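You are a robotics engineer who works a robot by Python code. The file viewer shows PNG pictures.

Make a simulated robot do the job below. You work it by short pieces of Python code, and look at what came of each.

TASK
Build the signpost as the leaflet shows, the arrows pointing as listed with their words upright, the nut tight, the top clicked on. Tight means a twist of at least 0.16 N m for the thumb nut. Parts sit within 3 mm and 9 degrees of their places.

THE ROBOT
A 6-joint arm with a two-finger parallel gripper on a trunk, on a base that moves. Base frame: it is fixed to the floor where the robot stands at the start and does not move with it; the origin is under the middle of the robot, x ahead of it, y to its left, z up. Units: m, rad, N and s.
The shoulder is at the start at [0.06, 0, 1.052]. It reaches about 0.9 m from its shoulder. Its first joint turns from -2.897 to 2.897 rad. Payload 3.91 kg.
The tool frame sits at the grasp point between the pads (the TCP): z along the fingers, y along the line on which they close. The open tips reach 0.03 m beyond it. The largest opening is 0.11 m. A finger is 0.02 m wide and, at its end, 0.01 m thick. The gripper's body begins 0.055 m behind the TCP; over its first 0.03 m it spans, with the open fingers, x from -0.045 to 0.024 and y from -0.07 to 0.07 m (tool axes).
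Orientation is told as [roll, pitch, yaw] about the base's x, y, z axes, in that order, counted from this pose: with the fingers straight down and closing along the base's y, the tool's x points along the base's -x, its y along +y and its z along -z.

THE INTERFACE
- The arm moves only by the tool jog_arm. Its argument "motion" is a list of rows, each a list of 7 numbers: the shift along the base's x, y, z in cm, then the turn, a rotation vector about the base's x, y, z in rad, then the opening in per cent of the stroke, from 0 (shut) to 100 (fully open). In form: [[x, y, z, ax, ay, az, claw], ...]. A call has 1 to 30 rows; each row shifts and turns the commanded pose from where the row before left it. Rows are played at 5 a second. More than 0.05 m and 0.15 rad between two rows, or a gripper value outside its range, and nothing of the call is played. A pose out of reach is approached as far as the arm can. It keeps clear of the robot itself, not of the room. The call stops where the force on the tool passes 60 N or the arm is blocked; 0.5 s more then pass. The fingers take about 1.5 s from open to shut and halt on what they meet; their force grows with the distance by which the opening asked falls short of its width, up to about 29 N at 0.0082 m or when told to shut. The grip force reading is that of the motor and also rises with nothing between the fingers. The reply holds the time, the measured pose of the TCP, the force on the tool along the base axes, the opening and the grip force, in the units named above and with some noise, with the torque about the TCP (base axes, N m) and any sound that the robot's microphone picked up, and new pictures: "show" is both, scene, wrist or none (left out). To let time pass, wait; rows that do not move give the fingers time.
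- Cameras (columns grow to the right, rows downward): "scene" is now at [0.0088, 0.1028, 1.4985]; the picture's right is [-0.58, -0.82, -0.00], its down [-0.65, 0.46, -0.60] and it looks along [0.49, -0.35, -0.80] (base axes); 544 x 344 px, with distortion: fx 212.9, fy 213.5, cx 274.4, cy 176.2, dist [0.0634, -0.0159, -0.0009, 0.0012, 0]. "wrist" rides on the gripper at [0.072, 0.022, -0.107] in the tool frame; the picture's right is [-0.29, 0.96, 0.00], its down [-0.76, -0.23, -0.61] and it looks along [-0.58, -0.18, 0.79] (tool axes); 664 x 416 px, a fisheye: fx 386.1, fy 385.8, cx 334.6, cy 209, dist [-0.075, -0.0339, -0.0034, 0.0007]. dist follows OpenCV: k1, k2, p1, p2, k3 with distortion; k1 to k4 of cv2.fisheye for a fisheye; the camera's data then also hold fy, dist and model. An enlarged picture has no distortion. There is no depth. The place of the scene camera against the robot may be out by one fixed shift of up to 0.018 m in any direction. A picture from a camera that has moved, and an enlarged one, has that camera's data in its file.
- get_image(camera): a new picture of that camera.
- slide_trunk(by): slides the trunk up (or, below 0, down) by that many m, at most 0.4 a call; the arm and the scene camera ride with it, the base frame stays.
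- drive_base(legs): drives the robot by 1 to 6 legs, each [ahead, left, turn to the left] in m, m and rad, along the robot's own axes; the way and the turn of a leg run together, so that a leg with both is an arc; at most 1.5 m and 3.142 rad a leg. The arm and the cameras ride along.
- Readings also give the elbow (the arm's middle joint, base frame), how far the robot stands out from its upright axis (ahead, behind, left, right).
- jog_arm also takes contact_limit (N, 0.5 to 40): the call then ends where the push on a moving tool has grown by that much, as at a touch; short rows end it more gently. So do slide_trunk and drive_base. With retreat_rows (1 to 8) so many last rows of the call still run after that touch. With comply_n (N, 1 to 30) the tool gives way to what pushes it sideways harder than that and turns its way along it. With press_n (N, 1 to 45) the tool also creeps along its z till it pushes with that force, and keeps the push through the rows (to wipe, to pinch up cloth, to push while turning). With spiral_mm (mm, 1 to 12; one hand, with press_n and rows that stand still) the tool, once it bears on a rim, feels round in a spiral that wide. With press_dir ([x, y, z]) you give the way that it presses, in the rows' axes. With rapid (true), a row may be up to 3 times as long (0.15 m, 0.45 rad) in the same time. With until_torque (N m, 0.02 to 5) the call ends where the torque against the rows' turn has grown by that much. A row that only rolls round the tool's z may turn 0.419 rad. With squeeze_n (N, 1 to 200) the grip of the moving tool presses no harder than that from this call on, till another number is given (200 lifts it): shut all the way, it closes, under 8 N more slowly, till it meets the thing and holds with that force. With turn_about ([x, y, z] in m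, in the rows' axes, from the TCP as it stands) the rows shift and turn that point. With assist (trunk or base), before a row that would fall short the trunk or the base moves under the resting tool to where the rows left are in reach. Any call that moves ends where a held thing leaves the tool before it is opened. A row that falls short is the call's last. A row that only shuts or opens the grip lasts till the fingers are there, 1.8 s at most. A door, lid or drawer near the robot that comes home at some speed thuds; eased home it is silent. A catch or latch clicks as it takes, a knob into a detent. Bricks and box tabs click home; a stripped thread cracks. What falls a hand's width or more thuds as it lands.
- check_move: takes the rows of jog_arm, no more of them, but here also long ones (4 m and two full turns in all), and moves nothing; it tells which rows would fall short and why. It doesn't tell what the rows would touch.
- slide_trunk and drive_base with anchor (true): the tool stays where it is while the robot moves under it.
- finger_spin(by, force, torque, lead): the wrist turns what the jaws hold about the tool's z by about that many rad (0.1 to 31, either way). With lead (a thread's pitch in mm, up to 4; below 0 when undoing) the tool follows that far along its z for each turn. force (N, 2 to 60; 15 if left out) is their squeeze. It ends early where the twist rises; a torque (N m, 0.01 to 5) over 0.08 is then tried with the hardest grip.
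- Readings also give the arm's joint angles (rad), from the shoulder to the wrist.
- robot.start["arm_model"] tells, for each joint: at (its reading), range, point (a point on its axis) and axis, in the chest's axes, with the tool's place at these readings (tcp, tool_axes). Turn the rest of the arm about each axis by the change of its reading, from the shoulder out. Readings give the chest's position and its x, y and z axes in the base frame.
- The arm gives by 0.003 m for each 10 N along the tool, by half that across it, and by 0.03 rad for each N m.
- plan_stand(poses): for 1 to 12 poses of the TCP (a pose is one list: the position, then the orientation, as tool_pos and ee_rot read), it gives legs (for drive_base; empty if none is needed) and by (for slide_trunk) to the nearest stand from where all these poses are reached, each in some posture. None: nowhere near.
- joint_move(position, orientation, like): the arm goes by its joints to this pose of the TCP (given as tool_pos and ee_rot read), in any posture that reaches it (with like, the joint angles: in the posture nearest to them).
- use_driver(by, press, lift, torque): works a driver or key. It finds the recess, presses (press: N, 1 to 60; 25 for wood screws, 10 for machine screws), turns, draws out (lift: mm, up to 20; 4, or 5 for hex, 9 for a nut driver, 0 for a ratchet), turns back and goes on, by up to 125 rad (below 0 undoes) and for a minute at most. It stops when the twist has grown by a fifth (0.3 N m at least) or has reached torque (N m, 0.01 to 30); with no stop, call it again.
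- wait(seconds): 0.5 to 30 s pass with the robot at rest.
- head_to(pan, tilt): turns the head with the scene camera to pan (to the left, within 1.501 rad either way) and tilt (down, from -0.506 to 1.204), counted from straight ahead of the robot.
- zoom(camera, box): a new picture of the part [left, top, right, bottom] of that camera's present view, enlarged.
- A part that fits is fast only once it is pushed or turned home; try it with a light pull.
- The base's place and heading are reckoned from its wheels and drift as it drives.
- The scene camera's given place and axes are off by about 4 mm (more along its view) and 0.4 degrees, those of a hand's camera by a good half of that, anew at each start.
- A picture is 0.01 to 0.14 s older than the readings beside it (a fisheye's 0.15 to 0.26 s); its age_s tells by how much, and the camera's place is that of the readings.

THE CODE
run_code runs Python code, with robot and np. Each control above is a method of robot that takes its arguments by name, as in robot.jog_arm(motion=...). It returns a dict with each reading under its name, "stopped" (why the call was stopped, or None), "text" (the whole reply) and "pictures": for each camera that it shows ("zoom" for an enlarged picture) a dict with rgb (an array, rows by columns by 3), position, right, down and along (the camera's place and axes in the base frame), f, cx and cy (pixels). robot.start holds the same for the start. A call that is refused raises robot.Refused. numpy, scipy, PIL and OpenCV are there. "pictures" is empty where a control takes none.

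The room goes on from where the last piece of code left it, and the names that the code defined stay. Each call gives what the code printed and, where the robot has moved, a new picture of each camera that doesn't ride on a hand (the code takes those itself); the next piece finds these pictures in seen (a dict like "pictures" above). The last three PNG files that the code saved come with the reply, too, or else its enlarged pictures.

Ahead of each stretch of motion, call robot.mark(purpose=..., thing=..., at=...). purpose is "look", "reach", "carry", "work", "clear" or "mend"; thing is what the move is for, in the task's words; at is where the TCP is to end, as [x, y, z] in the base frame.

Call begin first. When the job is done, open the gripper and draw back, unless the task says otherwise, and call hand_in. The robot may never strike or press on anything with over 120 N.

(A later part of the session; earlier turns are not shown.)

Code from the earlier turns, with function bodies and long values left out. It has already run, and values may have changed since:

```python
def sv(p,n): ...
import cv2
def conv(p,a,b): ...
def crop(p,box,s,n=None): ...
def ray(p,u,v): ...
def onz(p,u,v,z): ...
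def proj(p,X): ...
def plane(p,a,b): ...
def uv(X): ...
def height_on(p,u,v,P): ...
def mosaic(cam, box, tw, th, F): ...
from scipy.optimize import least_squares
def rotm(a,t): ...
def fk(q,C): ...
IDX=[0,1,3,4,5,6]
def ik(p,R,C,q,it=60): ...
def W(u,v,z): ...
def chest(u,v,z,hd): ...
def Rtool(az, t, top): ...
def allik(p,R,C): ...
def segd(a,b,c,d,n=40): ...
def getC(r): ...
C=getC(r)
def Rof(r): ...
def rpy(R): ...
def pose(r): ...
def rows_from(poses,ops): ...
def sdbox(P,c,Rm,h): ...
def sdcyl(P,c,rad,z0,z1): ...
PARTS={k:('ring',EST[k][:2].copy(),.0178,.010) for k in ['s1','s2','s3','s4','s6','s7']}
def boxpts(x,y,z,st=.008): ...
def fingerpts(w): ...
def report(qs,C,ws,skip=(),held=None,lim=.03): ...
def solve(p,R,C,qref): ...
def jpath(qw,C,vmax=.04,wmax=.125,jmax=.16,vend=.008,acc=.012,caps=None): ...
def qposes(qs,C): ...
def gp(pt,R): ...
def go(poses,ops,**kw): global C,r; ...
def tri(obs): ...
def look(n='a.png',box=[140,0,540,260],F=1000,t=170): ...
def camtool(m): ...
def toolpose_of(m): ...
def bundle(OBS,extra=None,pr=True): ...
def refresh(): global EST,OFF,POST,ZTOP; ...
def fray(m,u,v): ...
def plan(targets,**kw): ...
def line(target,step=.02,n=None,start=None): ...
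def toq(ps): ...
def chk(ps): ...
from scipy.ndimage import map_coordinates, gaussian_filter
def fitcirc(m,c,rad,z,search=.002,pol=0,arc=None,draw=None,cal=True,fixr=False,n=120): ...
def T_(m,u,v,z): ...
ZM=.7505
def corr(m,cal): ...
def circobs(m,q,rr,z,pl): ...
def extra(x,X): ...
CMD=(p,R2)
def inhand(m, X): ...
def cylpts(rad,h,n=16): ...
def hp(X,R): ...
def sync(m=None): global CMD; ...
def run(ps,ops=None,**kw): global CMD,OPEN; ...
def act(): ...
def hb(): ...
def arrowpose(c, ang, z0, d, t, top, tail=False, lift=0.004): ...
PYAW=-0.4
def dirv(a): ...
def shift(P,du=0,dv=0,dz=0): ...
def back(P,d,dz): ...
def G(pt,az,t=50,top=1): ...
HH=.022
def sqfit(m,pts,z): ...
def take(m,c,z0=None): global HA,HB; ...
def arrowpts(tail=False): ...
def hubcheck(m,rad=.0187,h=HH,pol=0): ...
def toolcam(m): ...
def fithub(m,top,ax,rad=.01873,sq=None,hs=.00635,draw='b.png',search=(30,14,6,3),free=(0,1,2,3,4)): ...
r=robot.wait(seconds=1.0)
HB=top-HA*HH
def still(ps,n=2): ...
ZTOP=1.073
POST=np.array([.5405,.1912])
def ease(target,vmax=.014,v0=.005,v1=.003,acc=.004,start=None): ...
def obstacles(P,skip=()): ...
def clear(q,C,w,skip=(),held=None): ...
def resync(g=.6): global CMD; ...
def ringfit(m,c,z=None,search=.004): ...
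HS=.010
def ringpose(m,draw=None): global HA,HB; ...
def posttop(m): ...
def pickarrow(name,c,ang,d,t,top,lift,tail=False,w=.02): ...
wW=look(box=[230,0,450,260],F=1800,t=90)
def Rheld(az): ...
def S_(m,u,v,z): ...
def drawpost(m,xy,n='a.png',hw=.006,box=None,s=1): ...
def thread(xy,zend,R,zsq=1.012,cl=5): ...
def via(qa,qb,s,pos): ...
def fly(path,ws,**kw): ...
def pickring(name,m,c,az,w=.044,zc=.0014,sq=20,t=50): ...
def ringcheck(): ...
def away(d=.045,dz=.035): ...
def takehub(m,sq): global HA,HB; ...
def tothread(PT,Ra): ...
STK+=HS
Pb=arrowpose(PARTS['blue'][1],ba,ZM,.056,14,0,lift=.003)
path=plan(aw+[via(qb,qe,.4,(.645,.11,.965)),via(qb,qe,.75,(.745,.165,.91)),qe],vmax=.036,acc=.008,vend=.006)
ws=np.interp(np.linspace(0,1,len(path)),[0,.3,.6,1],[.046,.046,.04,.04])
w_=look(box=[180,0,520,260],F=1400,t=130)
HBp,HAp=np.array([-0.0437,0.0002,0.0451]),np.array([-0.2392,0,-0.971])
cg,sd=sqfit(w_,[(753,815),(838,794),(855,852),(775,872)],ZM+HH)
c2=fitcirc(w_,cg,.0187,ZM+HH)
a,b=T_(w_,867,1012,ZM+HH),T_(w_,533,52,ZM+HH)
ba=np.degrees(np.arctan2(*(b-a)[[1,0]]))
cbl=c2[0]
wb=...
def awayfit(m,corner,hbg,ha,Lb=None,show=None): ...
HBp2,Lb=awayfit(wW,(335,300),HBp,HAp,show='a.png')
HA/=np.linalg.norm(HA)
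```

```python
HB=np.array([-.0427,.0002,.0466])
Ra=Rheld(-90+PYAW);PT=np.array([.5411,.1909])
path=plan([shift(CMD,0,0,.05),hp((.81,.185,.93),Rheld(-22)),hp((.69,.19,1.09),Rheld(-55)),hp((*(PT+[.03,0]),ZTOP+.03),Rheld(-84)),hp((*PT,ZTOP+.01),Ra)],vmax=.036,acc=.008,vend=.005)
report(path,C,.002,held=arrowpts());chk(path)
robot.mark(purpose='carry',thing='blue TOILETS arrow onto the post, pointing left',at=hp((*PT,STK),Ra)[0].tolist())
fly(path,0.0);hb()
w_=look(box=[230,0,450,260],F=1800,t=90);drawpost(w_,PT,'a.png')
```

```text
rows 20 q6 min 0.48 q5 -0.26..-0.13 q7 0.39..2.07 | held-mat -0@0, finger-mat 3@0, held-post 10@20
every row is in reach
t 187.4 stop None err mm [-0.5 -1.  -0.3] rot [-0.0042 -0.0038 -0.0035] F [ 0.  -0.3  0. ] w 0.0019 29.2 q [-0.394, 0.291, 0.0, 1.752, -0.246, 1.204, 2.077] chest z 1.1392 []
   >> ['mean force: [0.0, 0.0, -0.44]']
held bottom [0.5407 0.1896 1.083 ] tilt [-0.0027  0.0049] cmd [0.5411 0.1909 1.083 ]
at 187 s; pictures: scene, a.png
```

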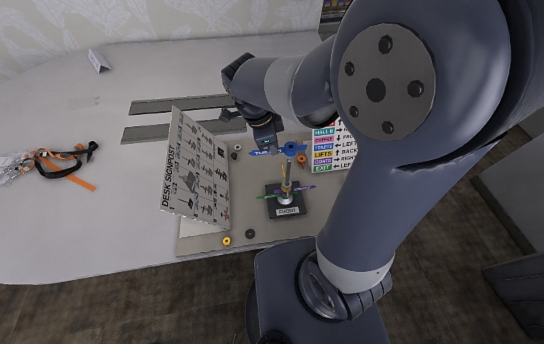

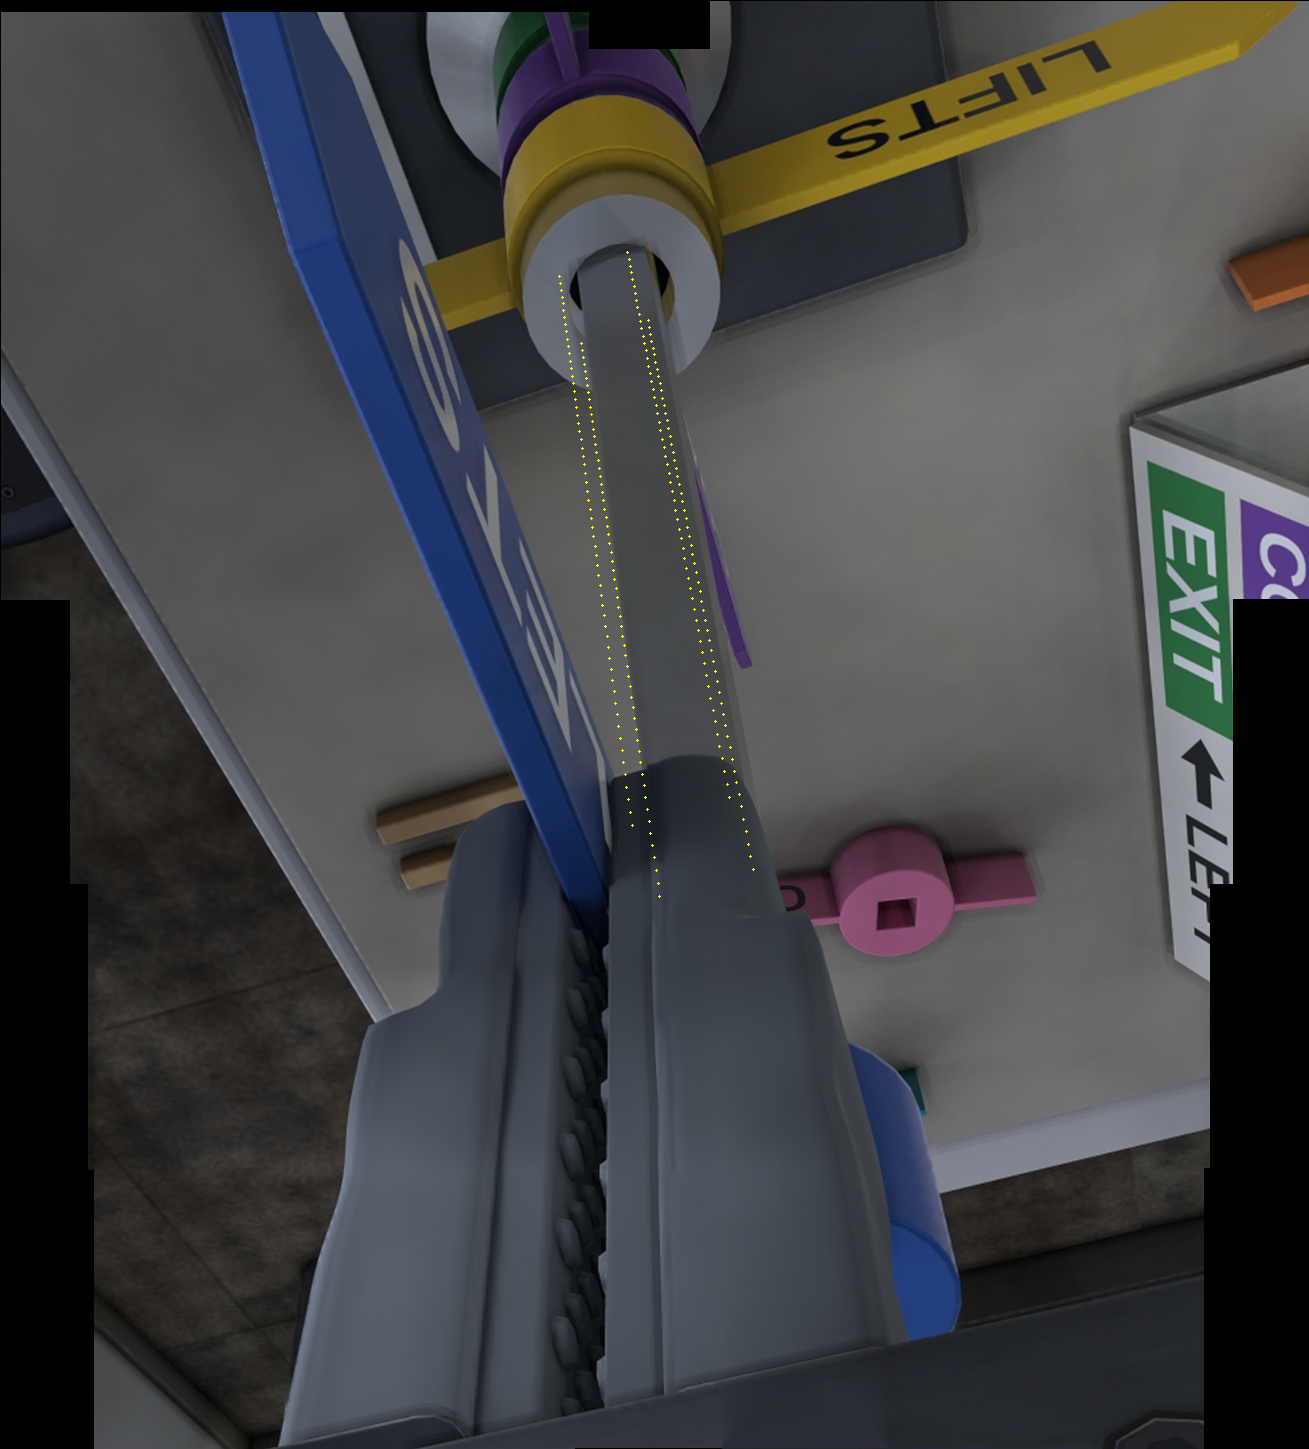

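```python
s_=mosaic('scene',[268,130,315,175],40,26,3500);sv(s_,'b.png')
```

```text
at 187 s; pictures: b.png
```

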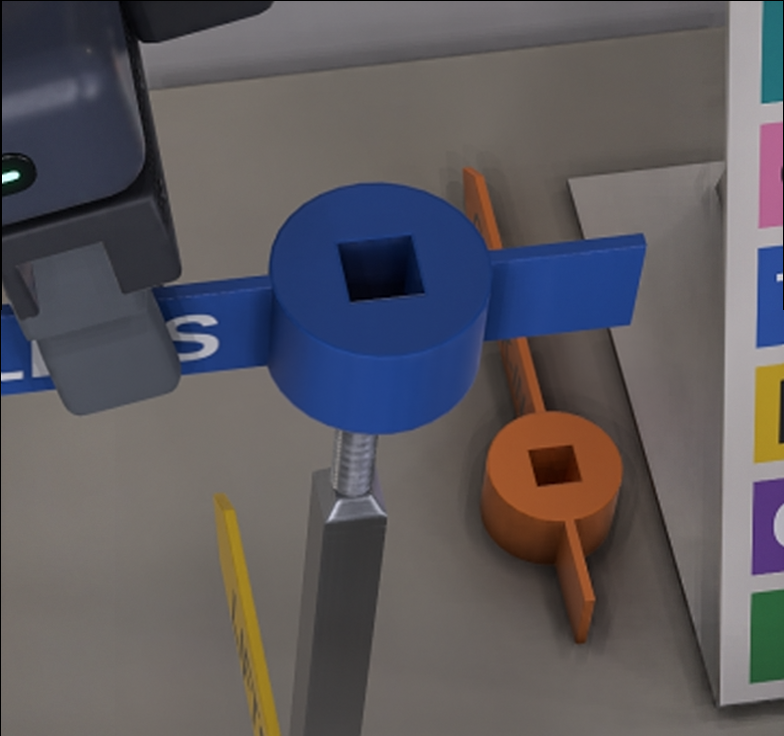

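```python
p,R=act();zt=(p+R@(HB+HA*HH))[2]
hubs=np.mean([S_(s_,*q,zt) for q in [(338,243),(415,236),(425,294),(349,301)]],0);sh=np.mean([S_(s_,*q,1.036) for q in [(313,472),(387,519)]],0)
print('hub scene',hubs,'kin',uv(p+R@(HB+HA*HH)),'shoulder',sh,'offset',(sh-hubs)[:2])
off=np.clip((sh-hubs)[:2],-.003,.003);a_now=uv(p+R@HB)[:2];PT=(a_now+off)*.7+np.array([.5416,.1909])*.3;print(PT)
resync(.7);tothread(PT,Ra)
s_=mosaic('scene',[268,130,315,175],40,26,3500);sv(s_,'b.png')
```

```text
hub scene [0.53998203 0.19062145 1.10498956] kin [0.5407 0.1897 1.105 ] shoulder [0.54185668 0.1912984  1.036     ] offset [0.00187465 0.00067695]
[0.54228225 0.19046386]
t 189.3 stop None err mm [-2.1  1.3  0.6] rot [-0.0042 -0.0038 -0.0035] F [ 0.1  0.1 -0.2] w 0.0019 28.6 q [-0.396, 0.351, 0.0, 1.791, -0.257, 1.112, 2.107] chest z 1.1392 []
   >> ['mean force: [-0.1, 0.06, -0.34]']
held bottom [0.5426 0.1921 1.0521] tilt [-0.0027  0.0033] cmd [0.5423 0.1905 1.051 ]
at 189 s; pictures: scene, b.png
```

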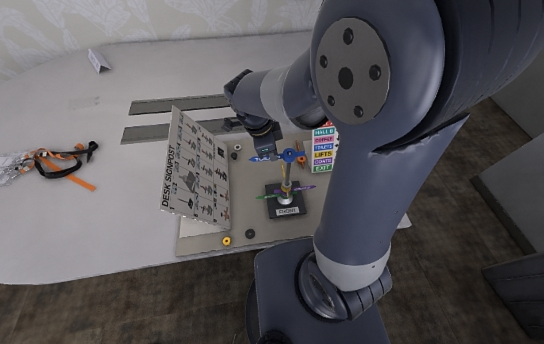

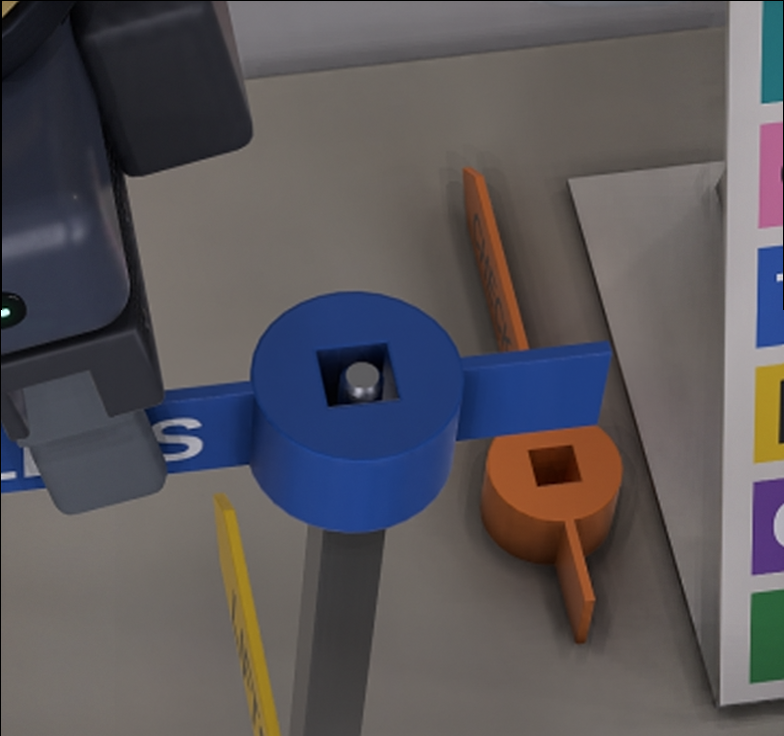

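```python
PT=PT+[.0002,-.0007]
ok=thread(PT,STK+.001,Ra)
w_=look(box=[230,0,450,260],F=1800,t=90)
s_=mosaic('scene',[255,140,335,220],40,26,2600);sv(s_,'b.png')
```

```text
t 192.0 stop None err mm [-2.2 -0.3  0.1] rot [-0.0002  0.0019  0.    ] F [1.9 0.2 0. ] w 0.0019 29.2 q [-0.391, 0.424, 0.0, 1.838, -0.269, 0.993, 2.128] chest z 1.1392 []
t 194.5 stop None err mm [-2.1 -0.1  0.4] rot [-0.0002  0.0039 -0.0025] F [ 0.1  1.4 -0.7] w 0.0019 28.6 q [-0.389, 0.717, 0.0, 1.885, -0.365, 0.67, 2.271] chest z 1.1392 []
held bottom [0.5407 0.1887 0.8966] tilt [0.0044 0.0001] cmd [0.5425 0.1898 0.8955]
at 195 s; pictures: scene, a.png, b.png
```

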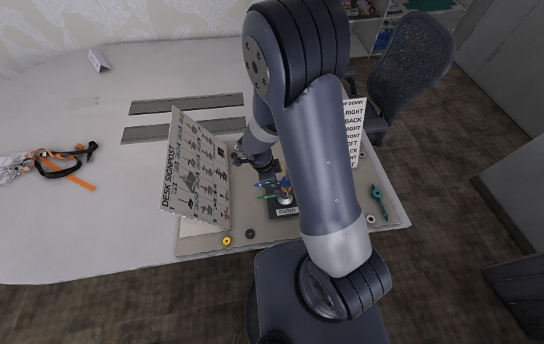

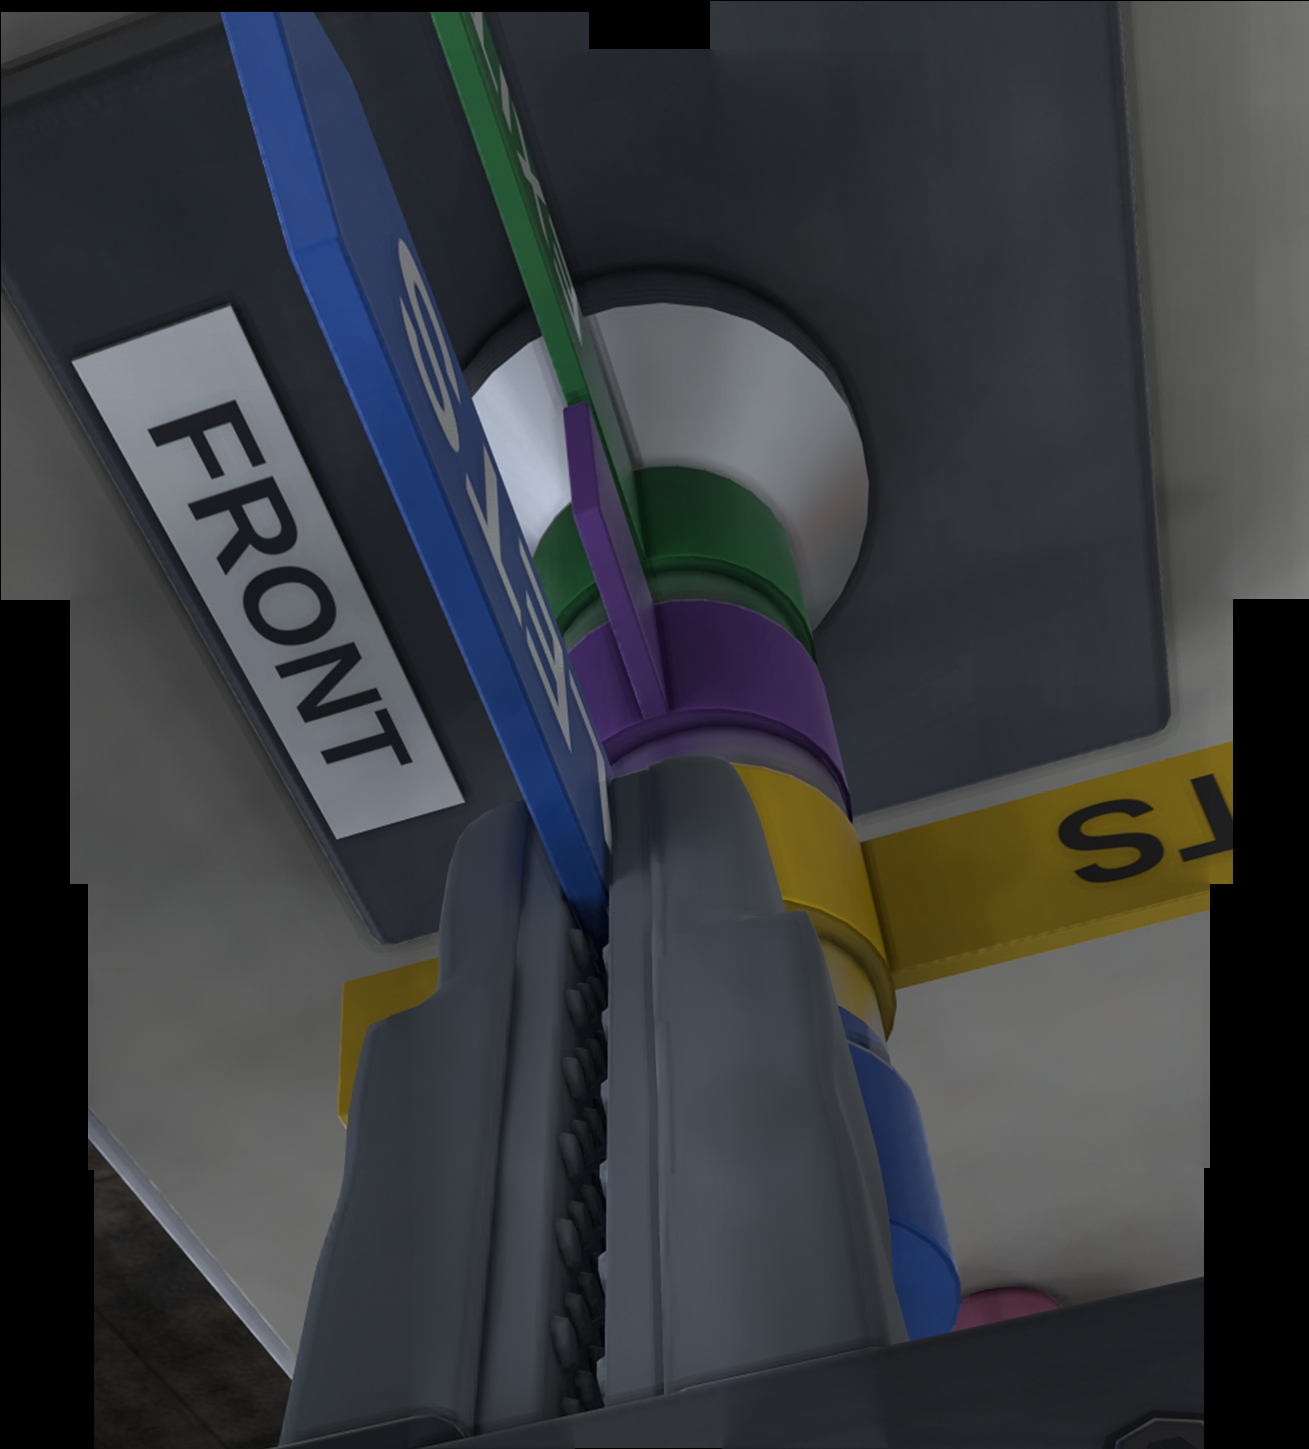

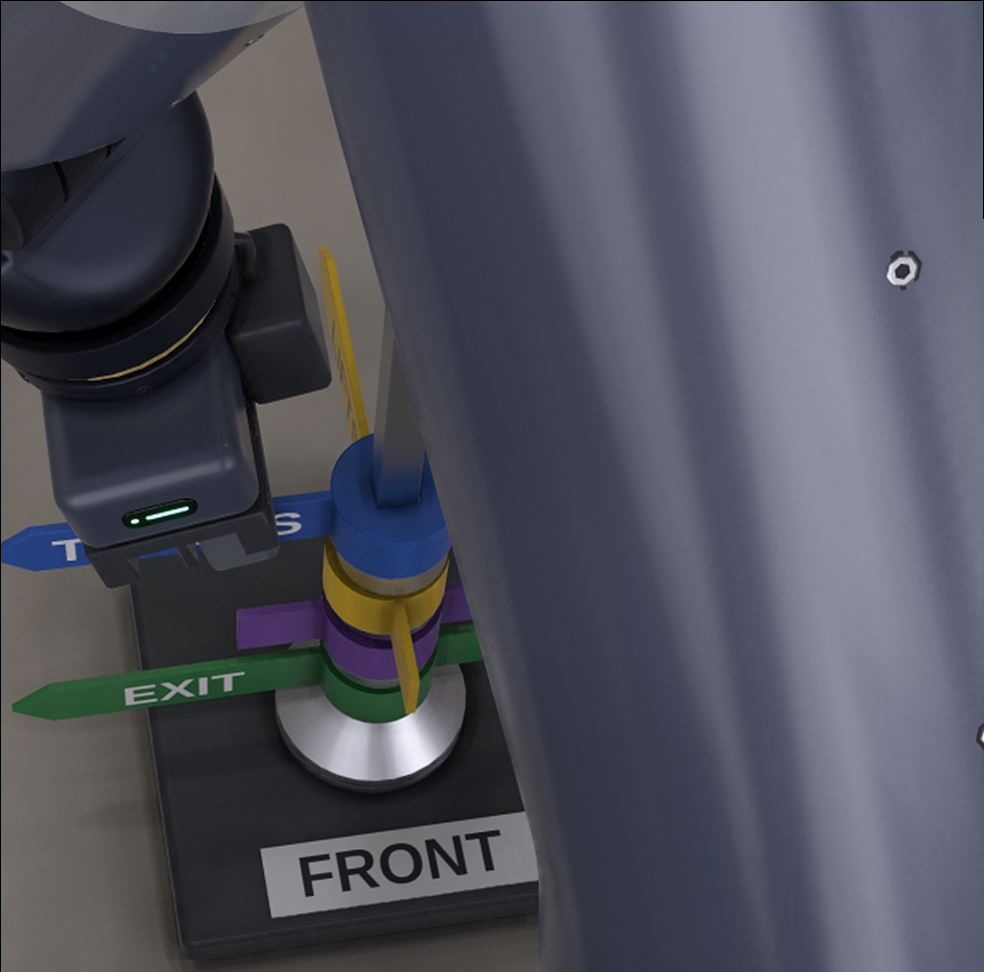

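```python
resync(.6);t=shift(CMD,0,0,-.0025)
robot.mark(purpose='clear',thing='blue TOILETS arrow',at=back(CMD,.015,.045)[0].tolist())
run([CMD,t,t],[0,.022])
PARTS['blue']=('arrow',POST.copy(),np.pi/2,STK);STK+=HH;PARTS['stack']=('stack',POST,.019,STK);print(STK)
s7=PARTS['s7'][1];s7+=[.002,0]
for az in (45,60,75):
    Ps=G((*s7,ZM+.0014),az,50);q=solve(*Ps,C,[1,1.4,0,1.6,1.0,1,0]);print(az,q.round(2));report([solve(*shift(Ps,0,0,z),C,q) for z in (0,.03,.06,.09)],C,.044,skip=('s7','mat'),lim=.035)
Ps=G((*s7,ZM+.0014),72,50);qe=solve(*shift(Ps,0,0,.05),C,[1,1.4,0,1.6,1.0,1,0])
aw=away(.012,.05);qb=aw[-1];print(qb.round(2),qe.round(2))
path=plan(aw+[via(qb,qe,.15,(.50,.26,1.04)),via(qb,qe,.4,(.455,.15,1.05)),via(qb,qe,.7,(.43,-.04,.96)),qe],vmax=.036,acc=.008,vend=.006)
ws=np.interp(np.linspace(0,1,len(path)),[0,.4,.7,1],[.022,.022,.046,.046])
report(path,C,ws,lim=.045);chk(path);print(path[::2][:,IDX].round(2))
```

```text
t 195.2 stop None err mm [-0.5 -0.4 -0.2] rot [-0.0001  0.0012 -0.0025] F [-0.7  0.2  0.3] w 0.022 0.0 q [-0.387, 0.724, 0.0, 1.883, -0.367, 0.665, 2.272] chest z 1.1392 []
0.9165000000000001
45 [1.38 1.37 0.   1.51 0.83 1.04 0.25]
rows 3 q6 min 1.04 q5 0.79..0.83 q7 0.25..0.34 | finger-teal 7@0, body-teal 27@0
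60 [1.31 1.39 0.   1.39 0.64 1.15 0.28]
rows 3 q6 min 1.15 q5 0.61..0.64 q7 0.28..0.34 | finger-teal 8@0, body-teal 24@0
75 [1.24 1.41 0.   1.28 0.47 1.26 0.26]
rows 3 q6 min 1.26 q5 0.46..0.47 q7 0.26..0.30 | finger-teal 11@0, body-teal 24@0
[-0.41  0.59  0.    1.86 -0.31  0.81  2.22] [1.25 1.28 0.   1.39 0.5  1.28 0.29]
rows 21 q6 min 0.66 q5 -0.37..0.50 q7 0.29..2.27 | body-post 6@8, finger-blue 8@1, finger-stack 16@0, finger-post 18@7, finger-yellow 23@0, wrist-post 26@0, wristj-post 40@0, finger-s7 42@21
every row is in reach
[[-0.38  0.72  1.89 -0.37  0.66  2.27]
 [-0.4   0.65  1.88 -0.33  0.74  2.24]
 [-0.41  0.51  1.85 -0.22  0.96  2.17]
 [-0.31  0.4   1.88 -0.02  1.16  1.95]
 [-0.02  0.36  1.95  0.06  1.2   1.68]
 [ 0.29  0.41  1.94  0.12  1.22  1.38]
 [ 0.55  0.55  1.86  0.14  1.22  1.14]
 [ 0.77  0.73  1.77  0.17  1.23  0.92]
 [ 0.97  0.91  1.65  0.25  1.24  0.67]
 [ 1.14  1.12  1.51  0.38  1.26  0.45]
 [ 1.23  1.25  1.41  0.47  1.28  0.32]]
at 195 s; pictures: scene
```

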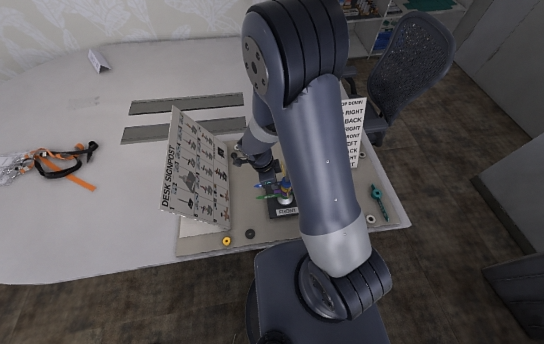

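```python
path=plan(aw+[via(qb,qe,.13,(.50,.265,1.06)),via(qb,qe,.4,(.44,.15,1.095)),via(qb,qe,.7,(.42,-.04,.98)),qe],vmax=.036,acc=.008,vend=.006)
ws=np.interp(np.linspace(0,1,len(path)),[0,.4,.7,1],[.022,.022,.046,.046])
report(path[4:],C,ws[4:],lim=.045);chk(path)
def minclear(path,ws,skip=(),held=None): 
    ws=np.broadcast_to(ws,len(path));return min(min(clear(q,C,w,skip,held).values()) for q,w in zip(path,ws))
robot.mark(purpose='reach',thing='fourth spacer',at=Ps[0].tolist())
if minclear(path[4:],ws[4:])>.018:
    fly(path,ws)
    w_=look('b.png',box=[200,60,480,260],F=1400,t=130);c=ringfit(w_,s7,search=.005)
```

```text
rows 19 q6 min 0.94 q5 -0.24..0.50 q7 0.29..2.19 | body-post 27@0, finger-post 40@0, finger-s7 42@19
every row is in reach
t 200.5 stop None err mm [-1.9  1.7 -0.3] rot [ 0.0022 -0.0007  0.0037] F [ 0.4 -0.1 -0.5] w 0.0452 0.0 q [1.248, 1.279, 0.0, 1.391, 0.496, 1.276, 0.284] chest z 1.1396 []
   >> ['mean force: [-0.27, 0.12, -0.16]']
ring [ 0.4084 -0.1254] 0.0091 1.0 | [ 0.4084 -0.1254] 0.0169 0.98
at 200 s; pictures: scene, b.png
```

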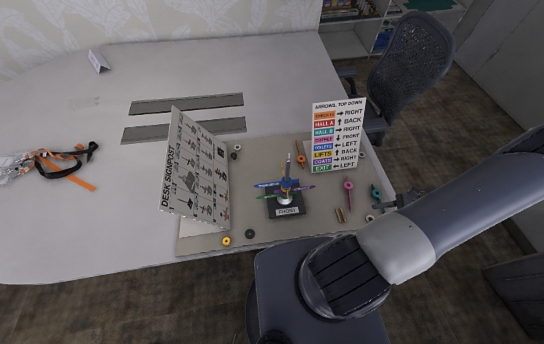

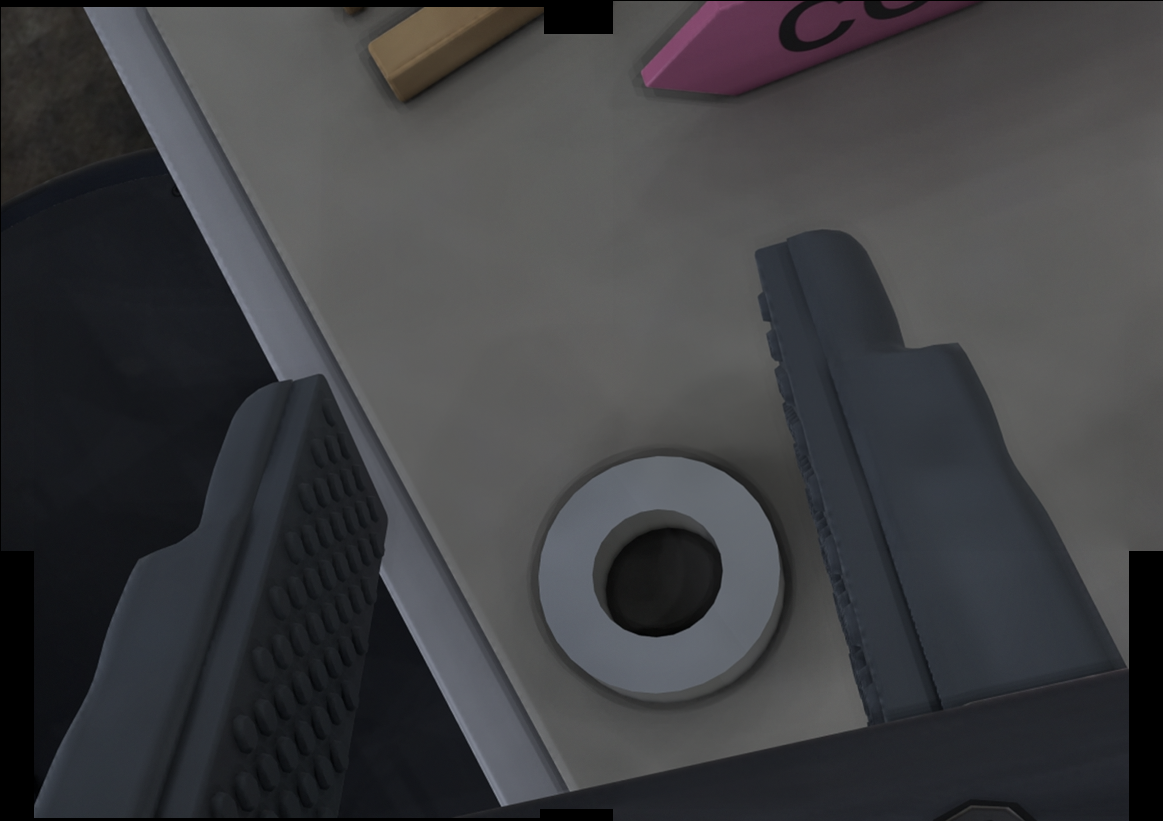

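```python
def carryring(name,vias,az,PT_):
    global HA,Ra,PT
    HA=np.array([HA[0],0,HA[2]]);HA/=np.linalg.norm(HA)
    Ra=Rheld(az);PT=np.array(PT_);last=np.array(vias[-1][0][:2])-PT;last*=.017/np.linalg.norm(last)
    path=plan([shift(CMD,0,0,.05)]+[hp(p,Rheld(a)) for p,a in vias]+[hp((*(PT+last),ZTOP+.02),Ra),hp((*PT,ZTOP+.008),Ra)],vmax=.036,acc=.008,vend=.005)
    report(path,C,.033,held=cylpts(.0167,.01))
    if minclear(path[3:-3],.033,held=cylpts(.0167,.01))<.01: print('too close');return False
    robot.mark(purpose='carry',thing=name+' onto the post',at=hp((*PT,STK),Ra)[0].tolist())
    fly(path,0.0);hb();return ringcheck()
w2=pickring('s7',w_,c,72)
if w2 is not None and .031<r['grip_width']<.034:
    print(carryring('fourth spacer',[((.43,-.085,.92),72),((.50,.085,1.075),72)],72,[.5417,.1908]))
```

```text
height offset mm 2.5
rows 9 q6 min 1.24 q5 0.50..0.50 q7 0.27..0.28 | finger-teal 11@9
t 203.9 stop None err mm [-3.2  0.6  0.9] rot [-0.0025  0.0008 -0.0053] F [ 0.5 -0.6 -0.1] w 0.0441 0.1 q [1.251, 1.4, 0.0, 1.316, 0.504, 1.23, 0.265] chest z 1.1396 []
t 205.2 stop None err mm [-3.   0.7  1.2] rot [ 0.0005  0.0005 -0.0046] F [ 1.3 -0.3  2.6] w 0.0328 16.1 q [1.251, 1.4, 0.0, 1.314, 0.504, 1.234, 0.265] chest z 1.1396 []
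   >> ['mean force: [0.05, -0.42, 0.52]']
ring [ 0.4073 -0.1258] 0.00896 1.0 | [ 0.4073 -0.1259] 0.01661 0.79
dz -0.6
in hand [-0.0127  0.0004  0.03  ] [ 0.7671 -0.0016 -0.6415]
rows 19 q6 min 1.18 q5 0.50..0.97 q7 0.27..0.91 | held-mat 1@0, finger-mat 3@0, held-post 11@19, finger-teal 12@0, finger-post 12@19, body-teal 25@0
t 210.1 stop None err mm [-1.1  1.8  0.1] rot [ 0.0001 -0.002  -0.0026] F [-0.3 -0.2 -0.3] w 0.0328 15.5 q [0.419, 0.314, 0.0, 2.019, 0.976, 1.171, 0.892] chest z 1.1392 []
   >> ['mean force: [-0.11, -0.36, -0.11]']
held bottom [0.5411 0.1921 1.0805] tilt [-0.0023  0.0029] cmd [0.5417 0.1908 1.081 ]
shift mm [ 0.2  0.  -0.3] pitch deg -0.5 roll -0.1 inl 1.0
off [-0.0006  0.0013]
True
at 210 s; pictures: scene, a.png, b.png
```

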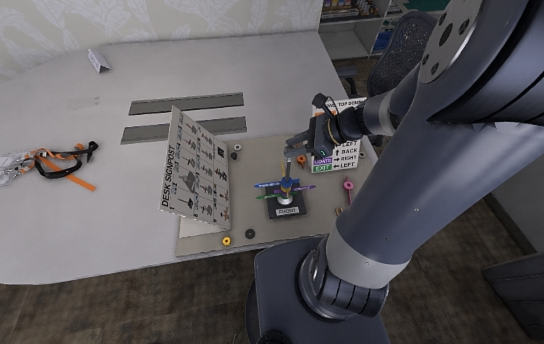

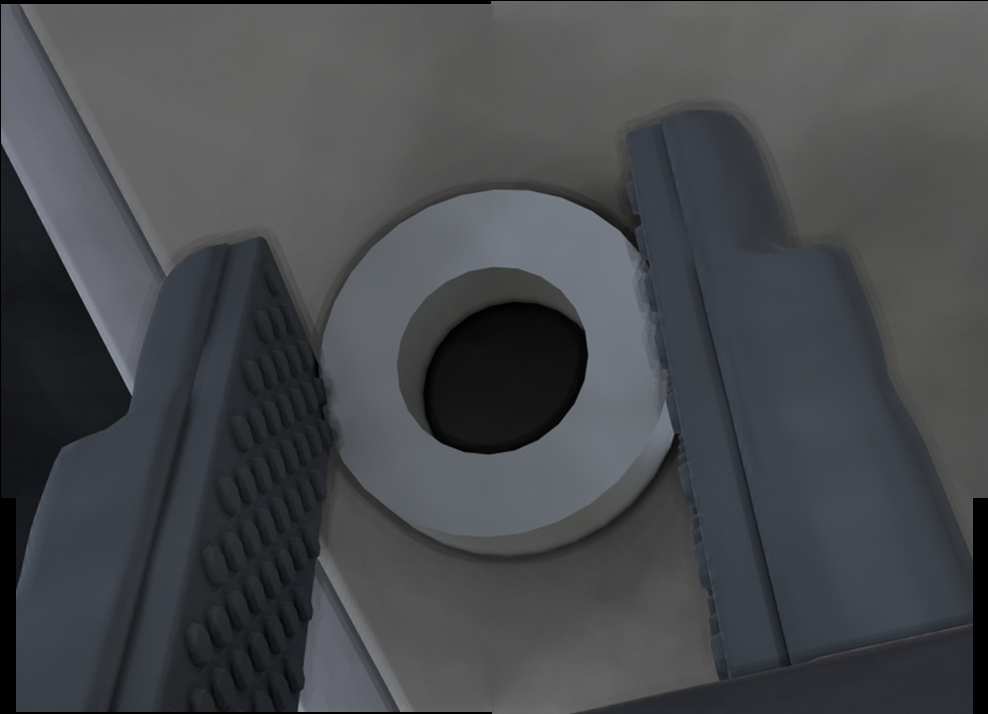

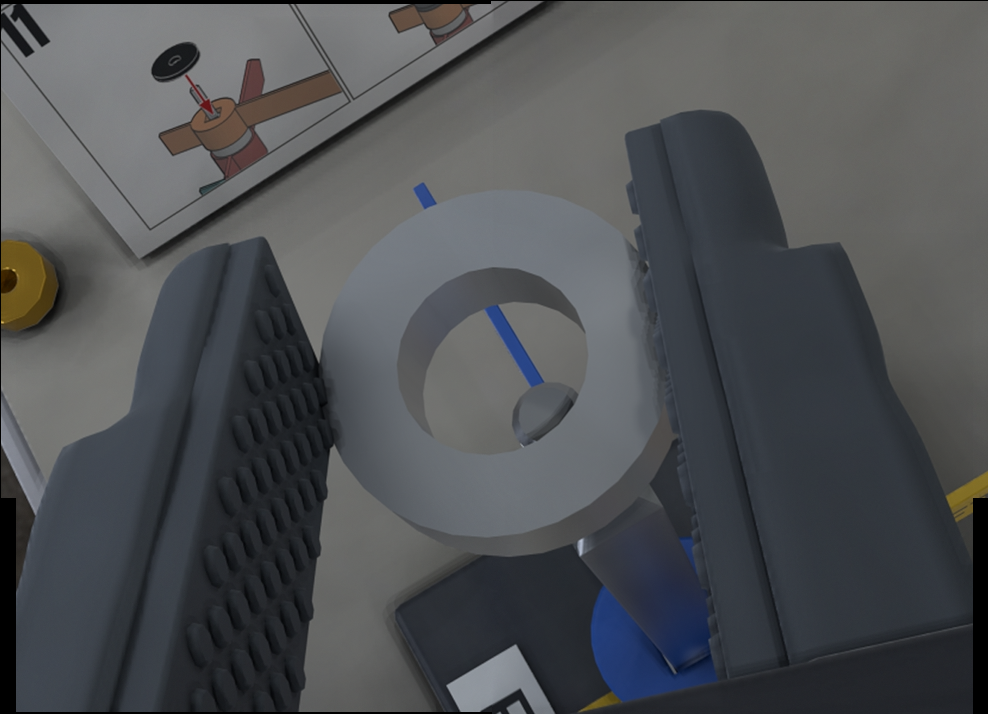

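```python
m=mosaic('wrist',[230,90,450,250],110,110,1600);pt=T_(m,546,413,ZTOP);print(pt)
PT=np.array([.5418,.1907]);resync(.5)
ok=thread(PT,STK-.0005,Ra,zsq=1.022);w_=look(box=[230,90,450,250],F=1600,t=110)
```

```text
[0.54265596 0.1905333  1.073     ]
t 213.4 stop None err mm [-1.2 -1.2  0.7] rot [ 0.0001 -0.002  -0.0026] F [-0.1  0.8 -0.7] w 0.0328 15.8 q [0.424, 0.48, 0.0, 2.056, 1.056, 1.066, 0.7] chest z 1.1392 []
t 215.7 stop None err mm [-1.1  0.5 -0.2] rot [ 0.0001 -0.002  -0.0006] F [-0.3  0.3 -0.1] w 0.0328 16.1 q [0.424, 0.824, 0.0, 2.047, 1.257, 0.93, 0.335] chest z 1.1392 []
held bottom [0.5421 0.1901 0.9161] tilt [-0.0041  0.0011] cmd [0.5418 0.1907 0.916 ]
at 216 s; pictures: scene, a.png
```

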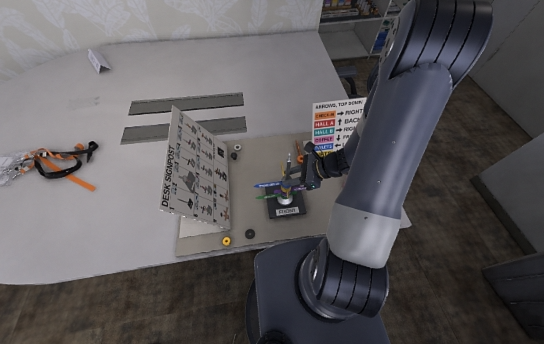

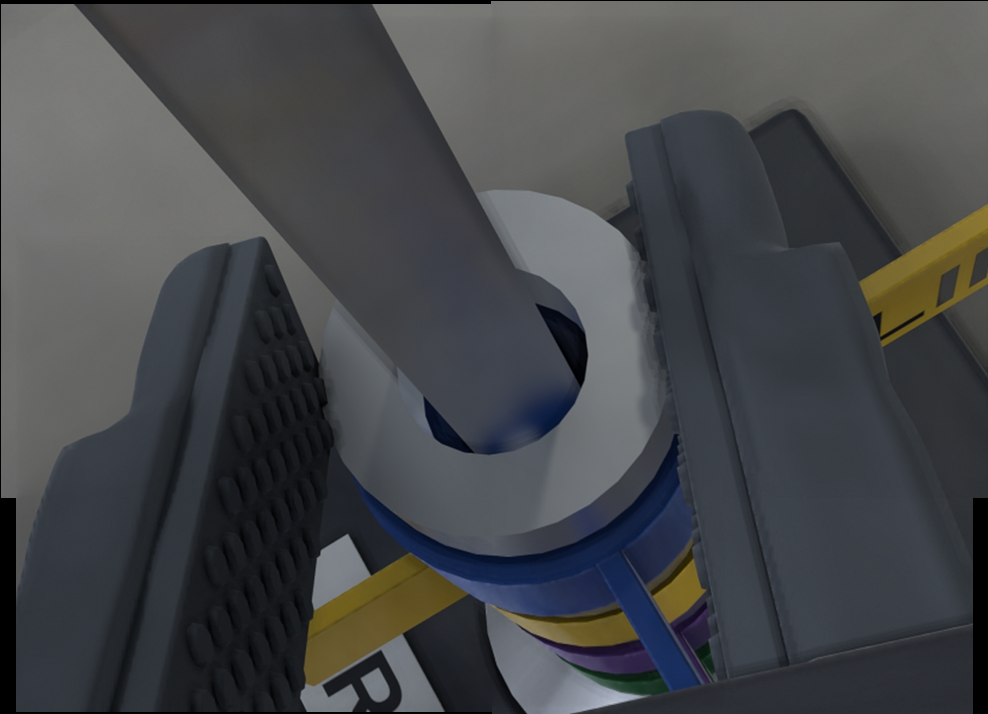

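```python
resync(.5);t=shift(CMD,0,0,-.001)
robot.mark(purpose='clear',thing='fourth spacer',at=back(CMD,.045,.035)[0].tolist())
run([CMD,t,t],[0,.046])
STK+=HS;PARTS['stack']=('stack',POST,.019,STK);print(STK)
POST=np.array([.5415,.1908])
PARTS['pink'][1][:]=[.5595,-.0855];ka=np.degrees(PARTS['pink'][2]);print(ka)
for t,d in [(0.01,.075),(3,.071),(7,.065),(14,.056)]:
    P=arrowpose(PARTS['pink'][1],ka,ZM,d,t,0,lift=.002);q=solve(*P,C,[.6,1.2,0,1.5,.3,.3,-.7]);print(t,q.round(2));report([q],C,.02,skip=('pink','mat'),lim=.04)
    for z in (STK,.97,1.09):
        P=arrowpose(POST,180,z,d,t,0,lift=.002);q=solve(*P,C,[-.1,.4,0,2.2,0,.5,0]);print('   ',q.round(2));report([q],C,.02,skip=('pink',),lim=.04)
```

```text
t 216.5 stop None err mm [-0.3  0.9  0.7] rot [ 0.0006  0.     -0.0015] F [-0.6  0.5 -0.6] w 0.0458 0.1 q [0.424, 0.827, 0.0, 2.046, 1.258, 0.929, 0.333] chest z 1.1392 []
0.9265000000000001
167.32732321313242
0.01 [ 0.66  1.13  0.    1.77  0.01  0.24 -0.45]
rows 0 q6 min 0.24 q5 0.01..0.01 q7 -0.45..-0.45 | 
    [-0.13  0.48  0.    2.18  0.    0.48  0.13]
rows 0 q6 min 0.48 q5 0.00..0.00 q7 0.13..0.13 | body-post 11@0, wrist-post 15@0, finger-blue 37@0, finger-stack 37@0
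    [-0.13  0.34  0.    2.15  0.    0.65  0.13]
rows 0 q6 min 0.65 q5 0.00..0.00 q7 0.13..0.13 | body-post 11@0
    [-0.13  0.04  0.    1.99  0.    1.11  0.13]
rows 0 q6 min 1.11 q5 0.00..0.00 q7 0.13..0.13 | 
3 [ 0.67  1.13  0.    1.8   0.14  0.17 -0.59]
rows 0 q6 min 0.17 q5 0.14..0.14 q7 -0.59..-0.59 | 
    [-0.14  0.47  0.    2.2  -0.02  0.42  0.15]
rows 0 q6 min 0.42 q5 -0.02..-0.02 q7 0.15..0.15 | body-post 12@0, wrist-post 20@0, finger-stack 33@0, finger-blue 34@0, finger-post 40@0
    [-0.14  0.32  0.    2.18 -0.01  0.59  0.15]
rows 0 q6 min 0.59 q5 -0.01..-0.01 q7 0.15..0.15 | body-post 12@0, finger-post 40@0
    [-0.14  0.02  0.    2.02 -0.01  1.06  0.14]
rows 0 q6 min 1.06 q5 -0.01..-0.01 q7 0.14..0.14 | 
7 [ 0.69  1.13  0.    1.83  0.61  0.1  -1.07]
rows 0 q6 min 0.10 q5 0.61..0.61 q7 -1.07..-1.07 | 
    [-0.14  0.46  0.    2.23 -0.05  0.33  0.19]
rows 0 q6 min 0.33 q5 -0.05..-0.05 q7 0.19..0.19 | body-post 12@0, wrist-post 25@0, finger-stack 28@0, finger-blue 29@0, finger-post 38@0
    [-0.14  0.3   0.    2.21 -0.04  0.51  0.17]
rows 0 q6 min 0.51 q5 -0.04..-0.04 q7 0.17..0.17 | body-post 12@0, finger-post 38@0
    [-0.14 -0.01  0.    2.04 -0.02  0.99  0.15]
rows 0 q6 min 0.99 q5 -0.02..-0.02 q7 0.15..0.15 | 
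14 [ 0.71  1.14  0.    1.87  2.19  0.14 -2.68]
rows 0 q6 min 0.14 q5 2.19..2.19 q7 -2.68..-2.68 | 
    [-0.15  0.45  0.    2.29 -0.23  0.16  0.38]
rows 0 q6 min 0.16 q5 -0.23..-0.23 q7 0.38..0.38 | body-post 15@0, finger-stack 20@0, finger-blue 24@0, finger-post 29@0, wrist-post 36@0
    [-0.15  0.28  0.    2.27 -0.11  0.35  0.25]
rows 0 q6 min 0.35 q5 -0.11..-0.11 q7 0.25..0.25 | body-post 15@0, finger-post 29@0
    [-0.15 -0.06  0.    2.1  -0.05  0.86  0.18]
rows 0 q6 min 0.86 q5 -0.05..-0.05 q7 0.18..0.18 | finger-post 38@0
at 217 s; pictures: scene
```

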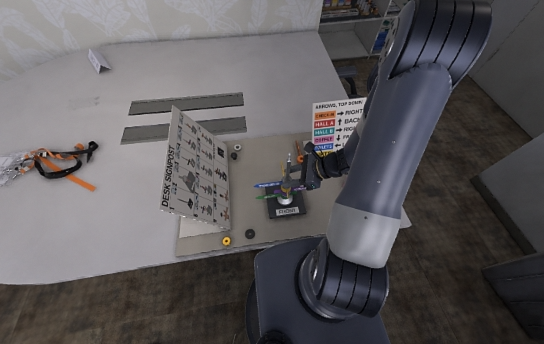

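```python
Pk=arrowpose(PARTS['pink'][1],ka,ZM,.076,.01,0,lift=.002);qp=solve(*Pk,C,[.66,1.13,0,1.77,0,.24,-.45])
qe=solve(*shift(Pk,0,0,.07),C,qp);aw=away();qb=aw[-1]
path=plan(aw+[via(qb,qe,.5,(.505,.03,.95)),qe],vmax=.036,acc=.008,vend=.006)
ws=np.interp(np.linspace(0,1,len(path)),[0,.3,.6,1],[.046,.046,.04,.04])
report(path[3:],C,ws[3:],lim=.045);chk(path)
robot.mark(purpose='reach',thing='pink COFFEE arrow',at=Pk[0].tolist())
if minclear(path[4:],ws[4:])>.018:
    fly(path,ws);w_=look(box=[180,0,520,260],F=1400,t=130)
```

```text
rows 17 q6 min 0.37 q5 0.00..1.09 q7 -0.45..0.43 | finger-post 25@0, finger-stack 34@0, finger-blue 35@1
every row is in reach
t 221.0 stop None err mm [-0.5  0.4 -0.4] rot [-0.0012 -0.0006 -0.0061] F [0. 0. 0.] w 0.0398 0.1 q [0.661, 0.927, 0.0, 1.85, -0.002, 0.365, -0.431] chest z 1.1392 []
   >> ['mean force: [-0.43, 0.08, 0.01]']
at 221 s; pictures: scene, a.png
```

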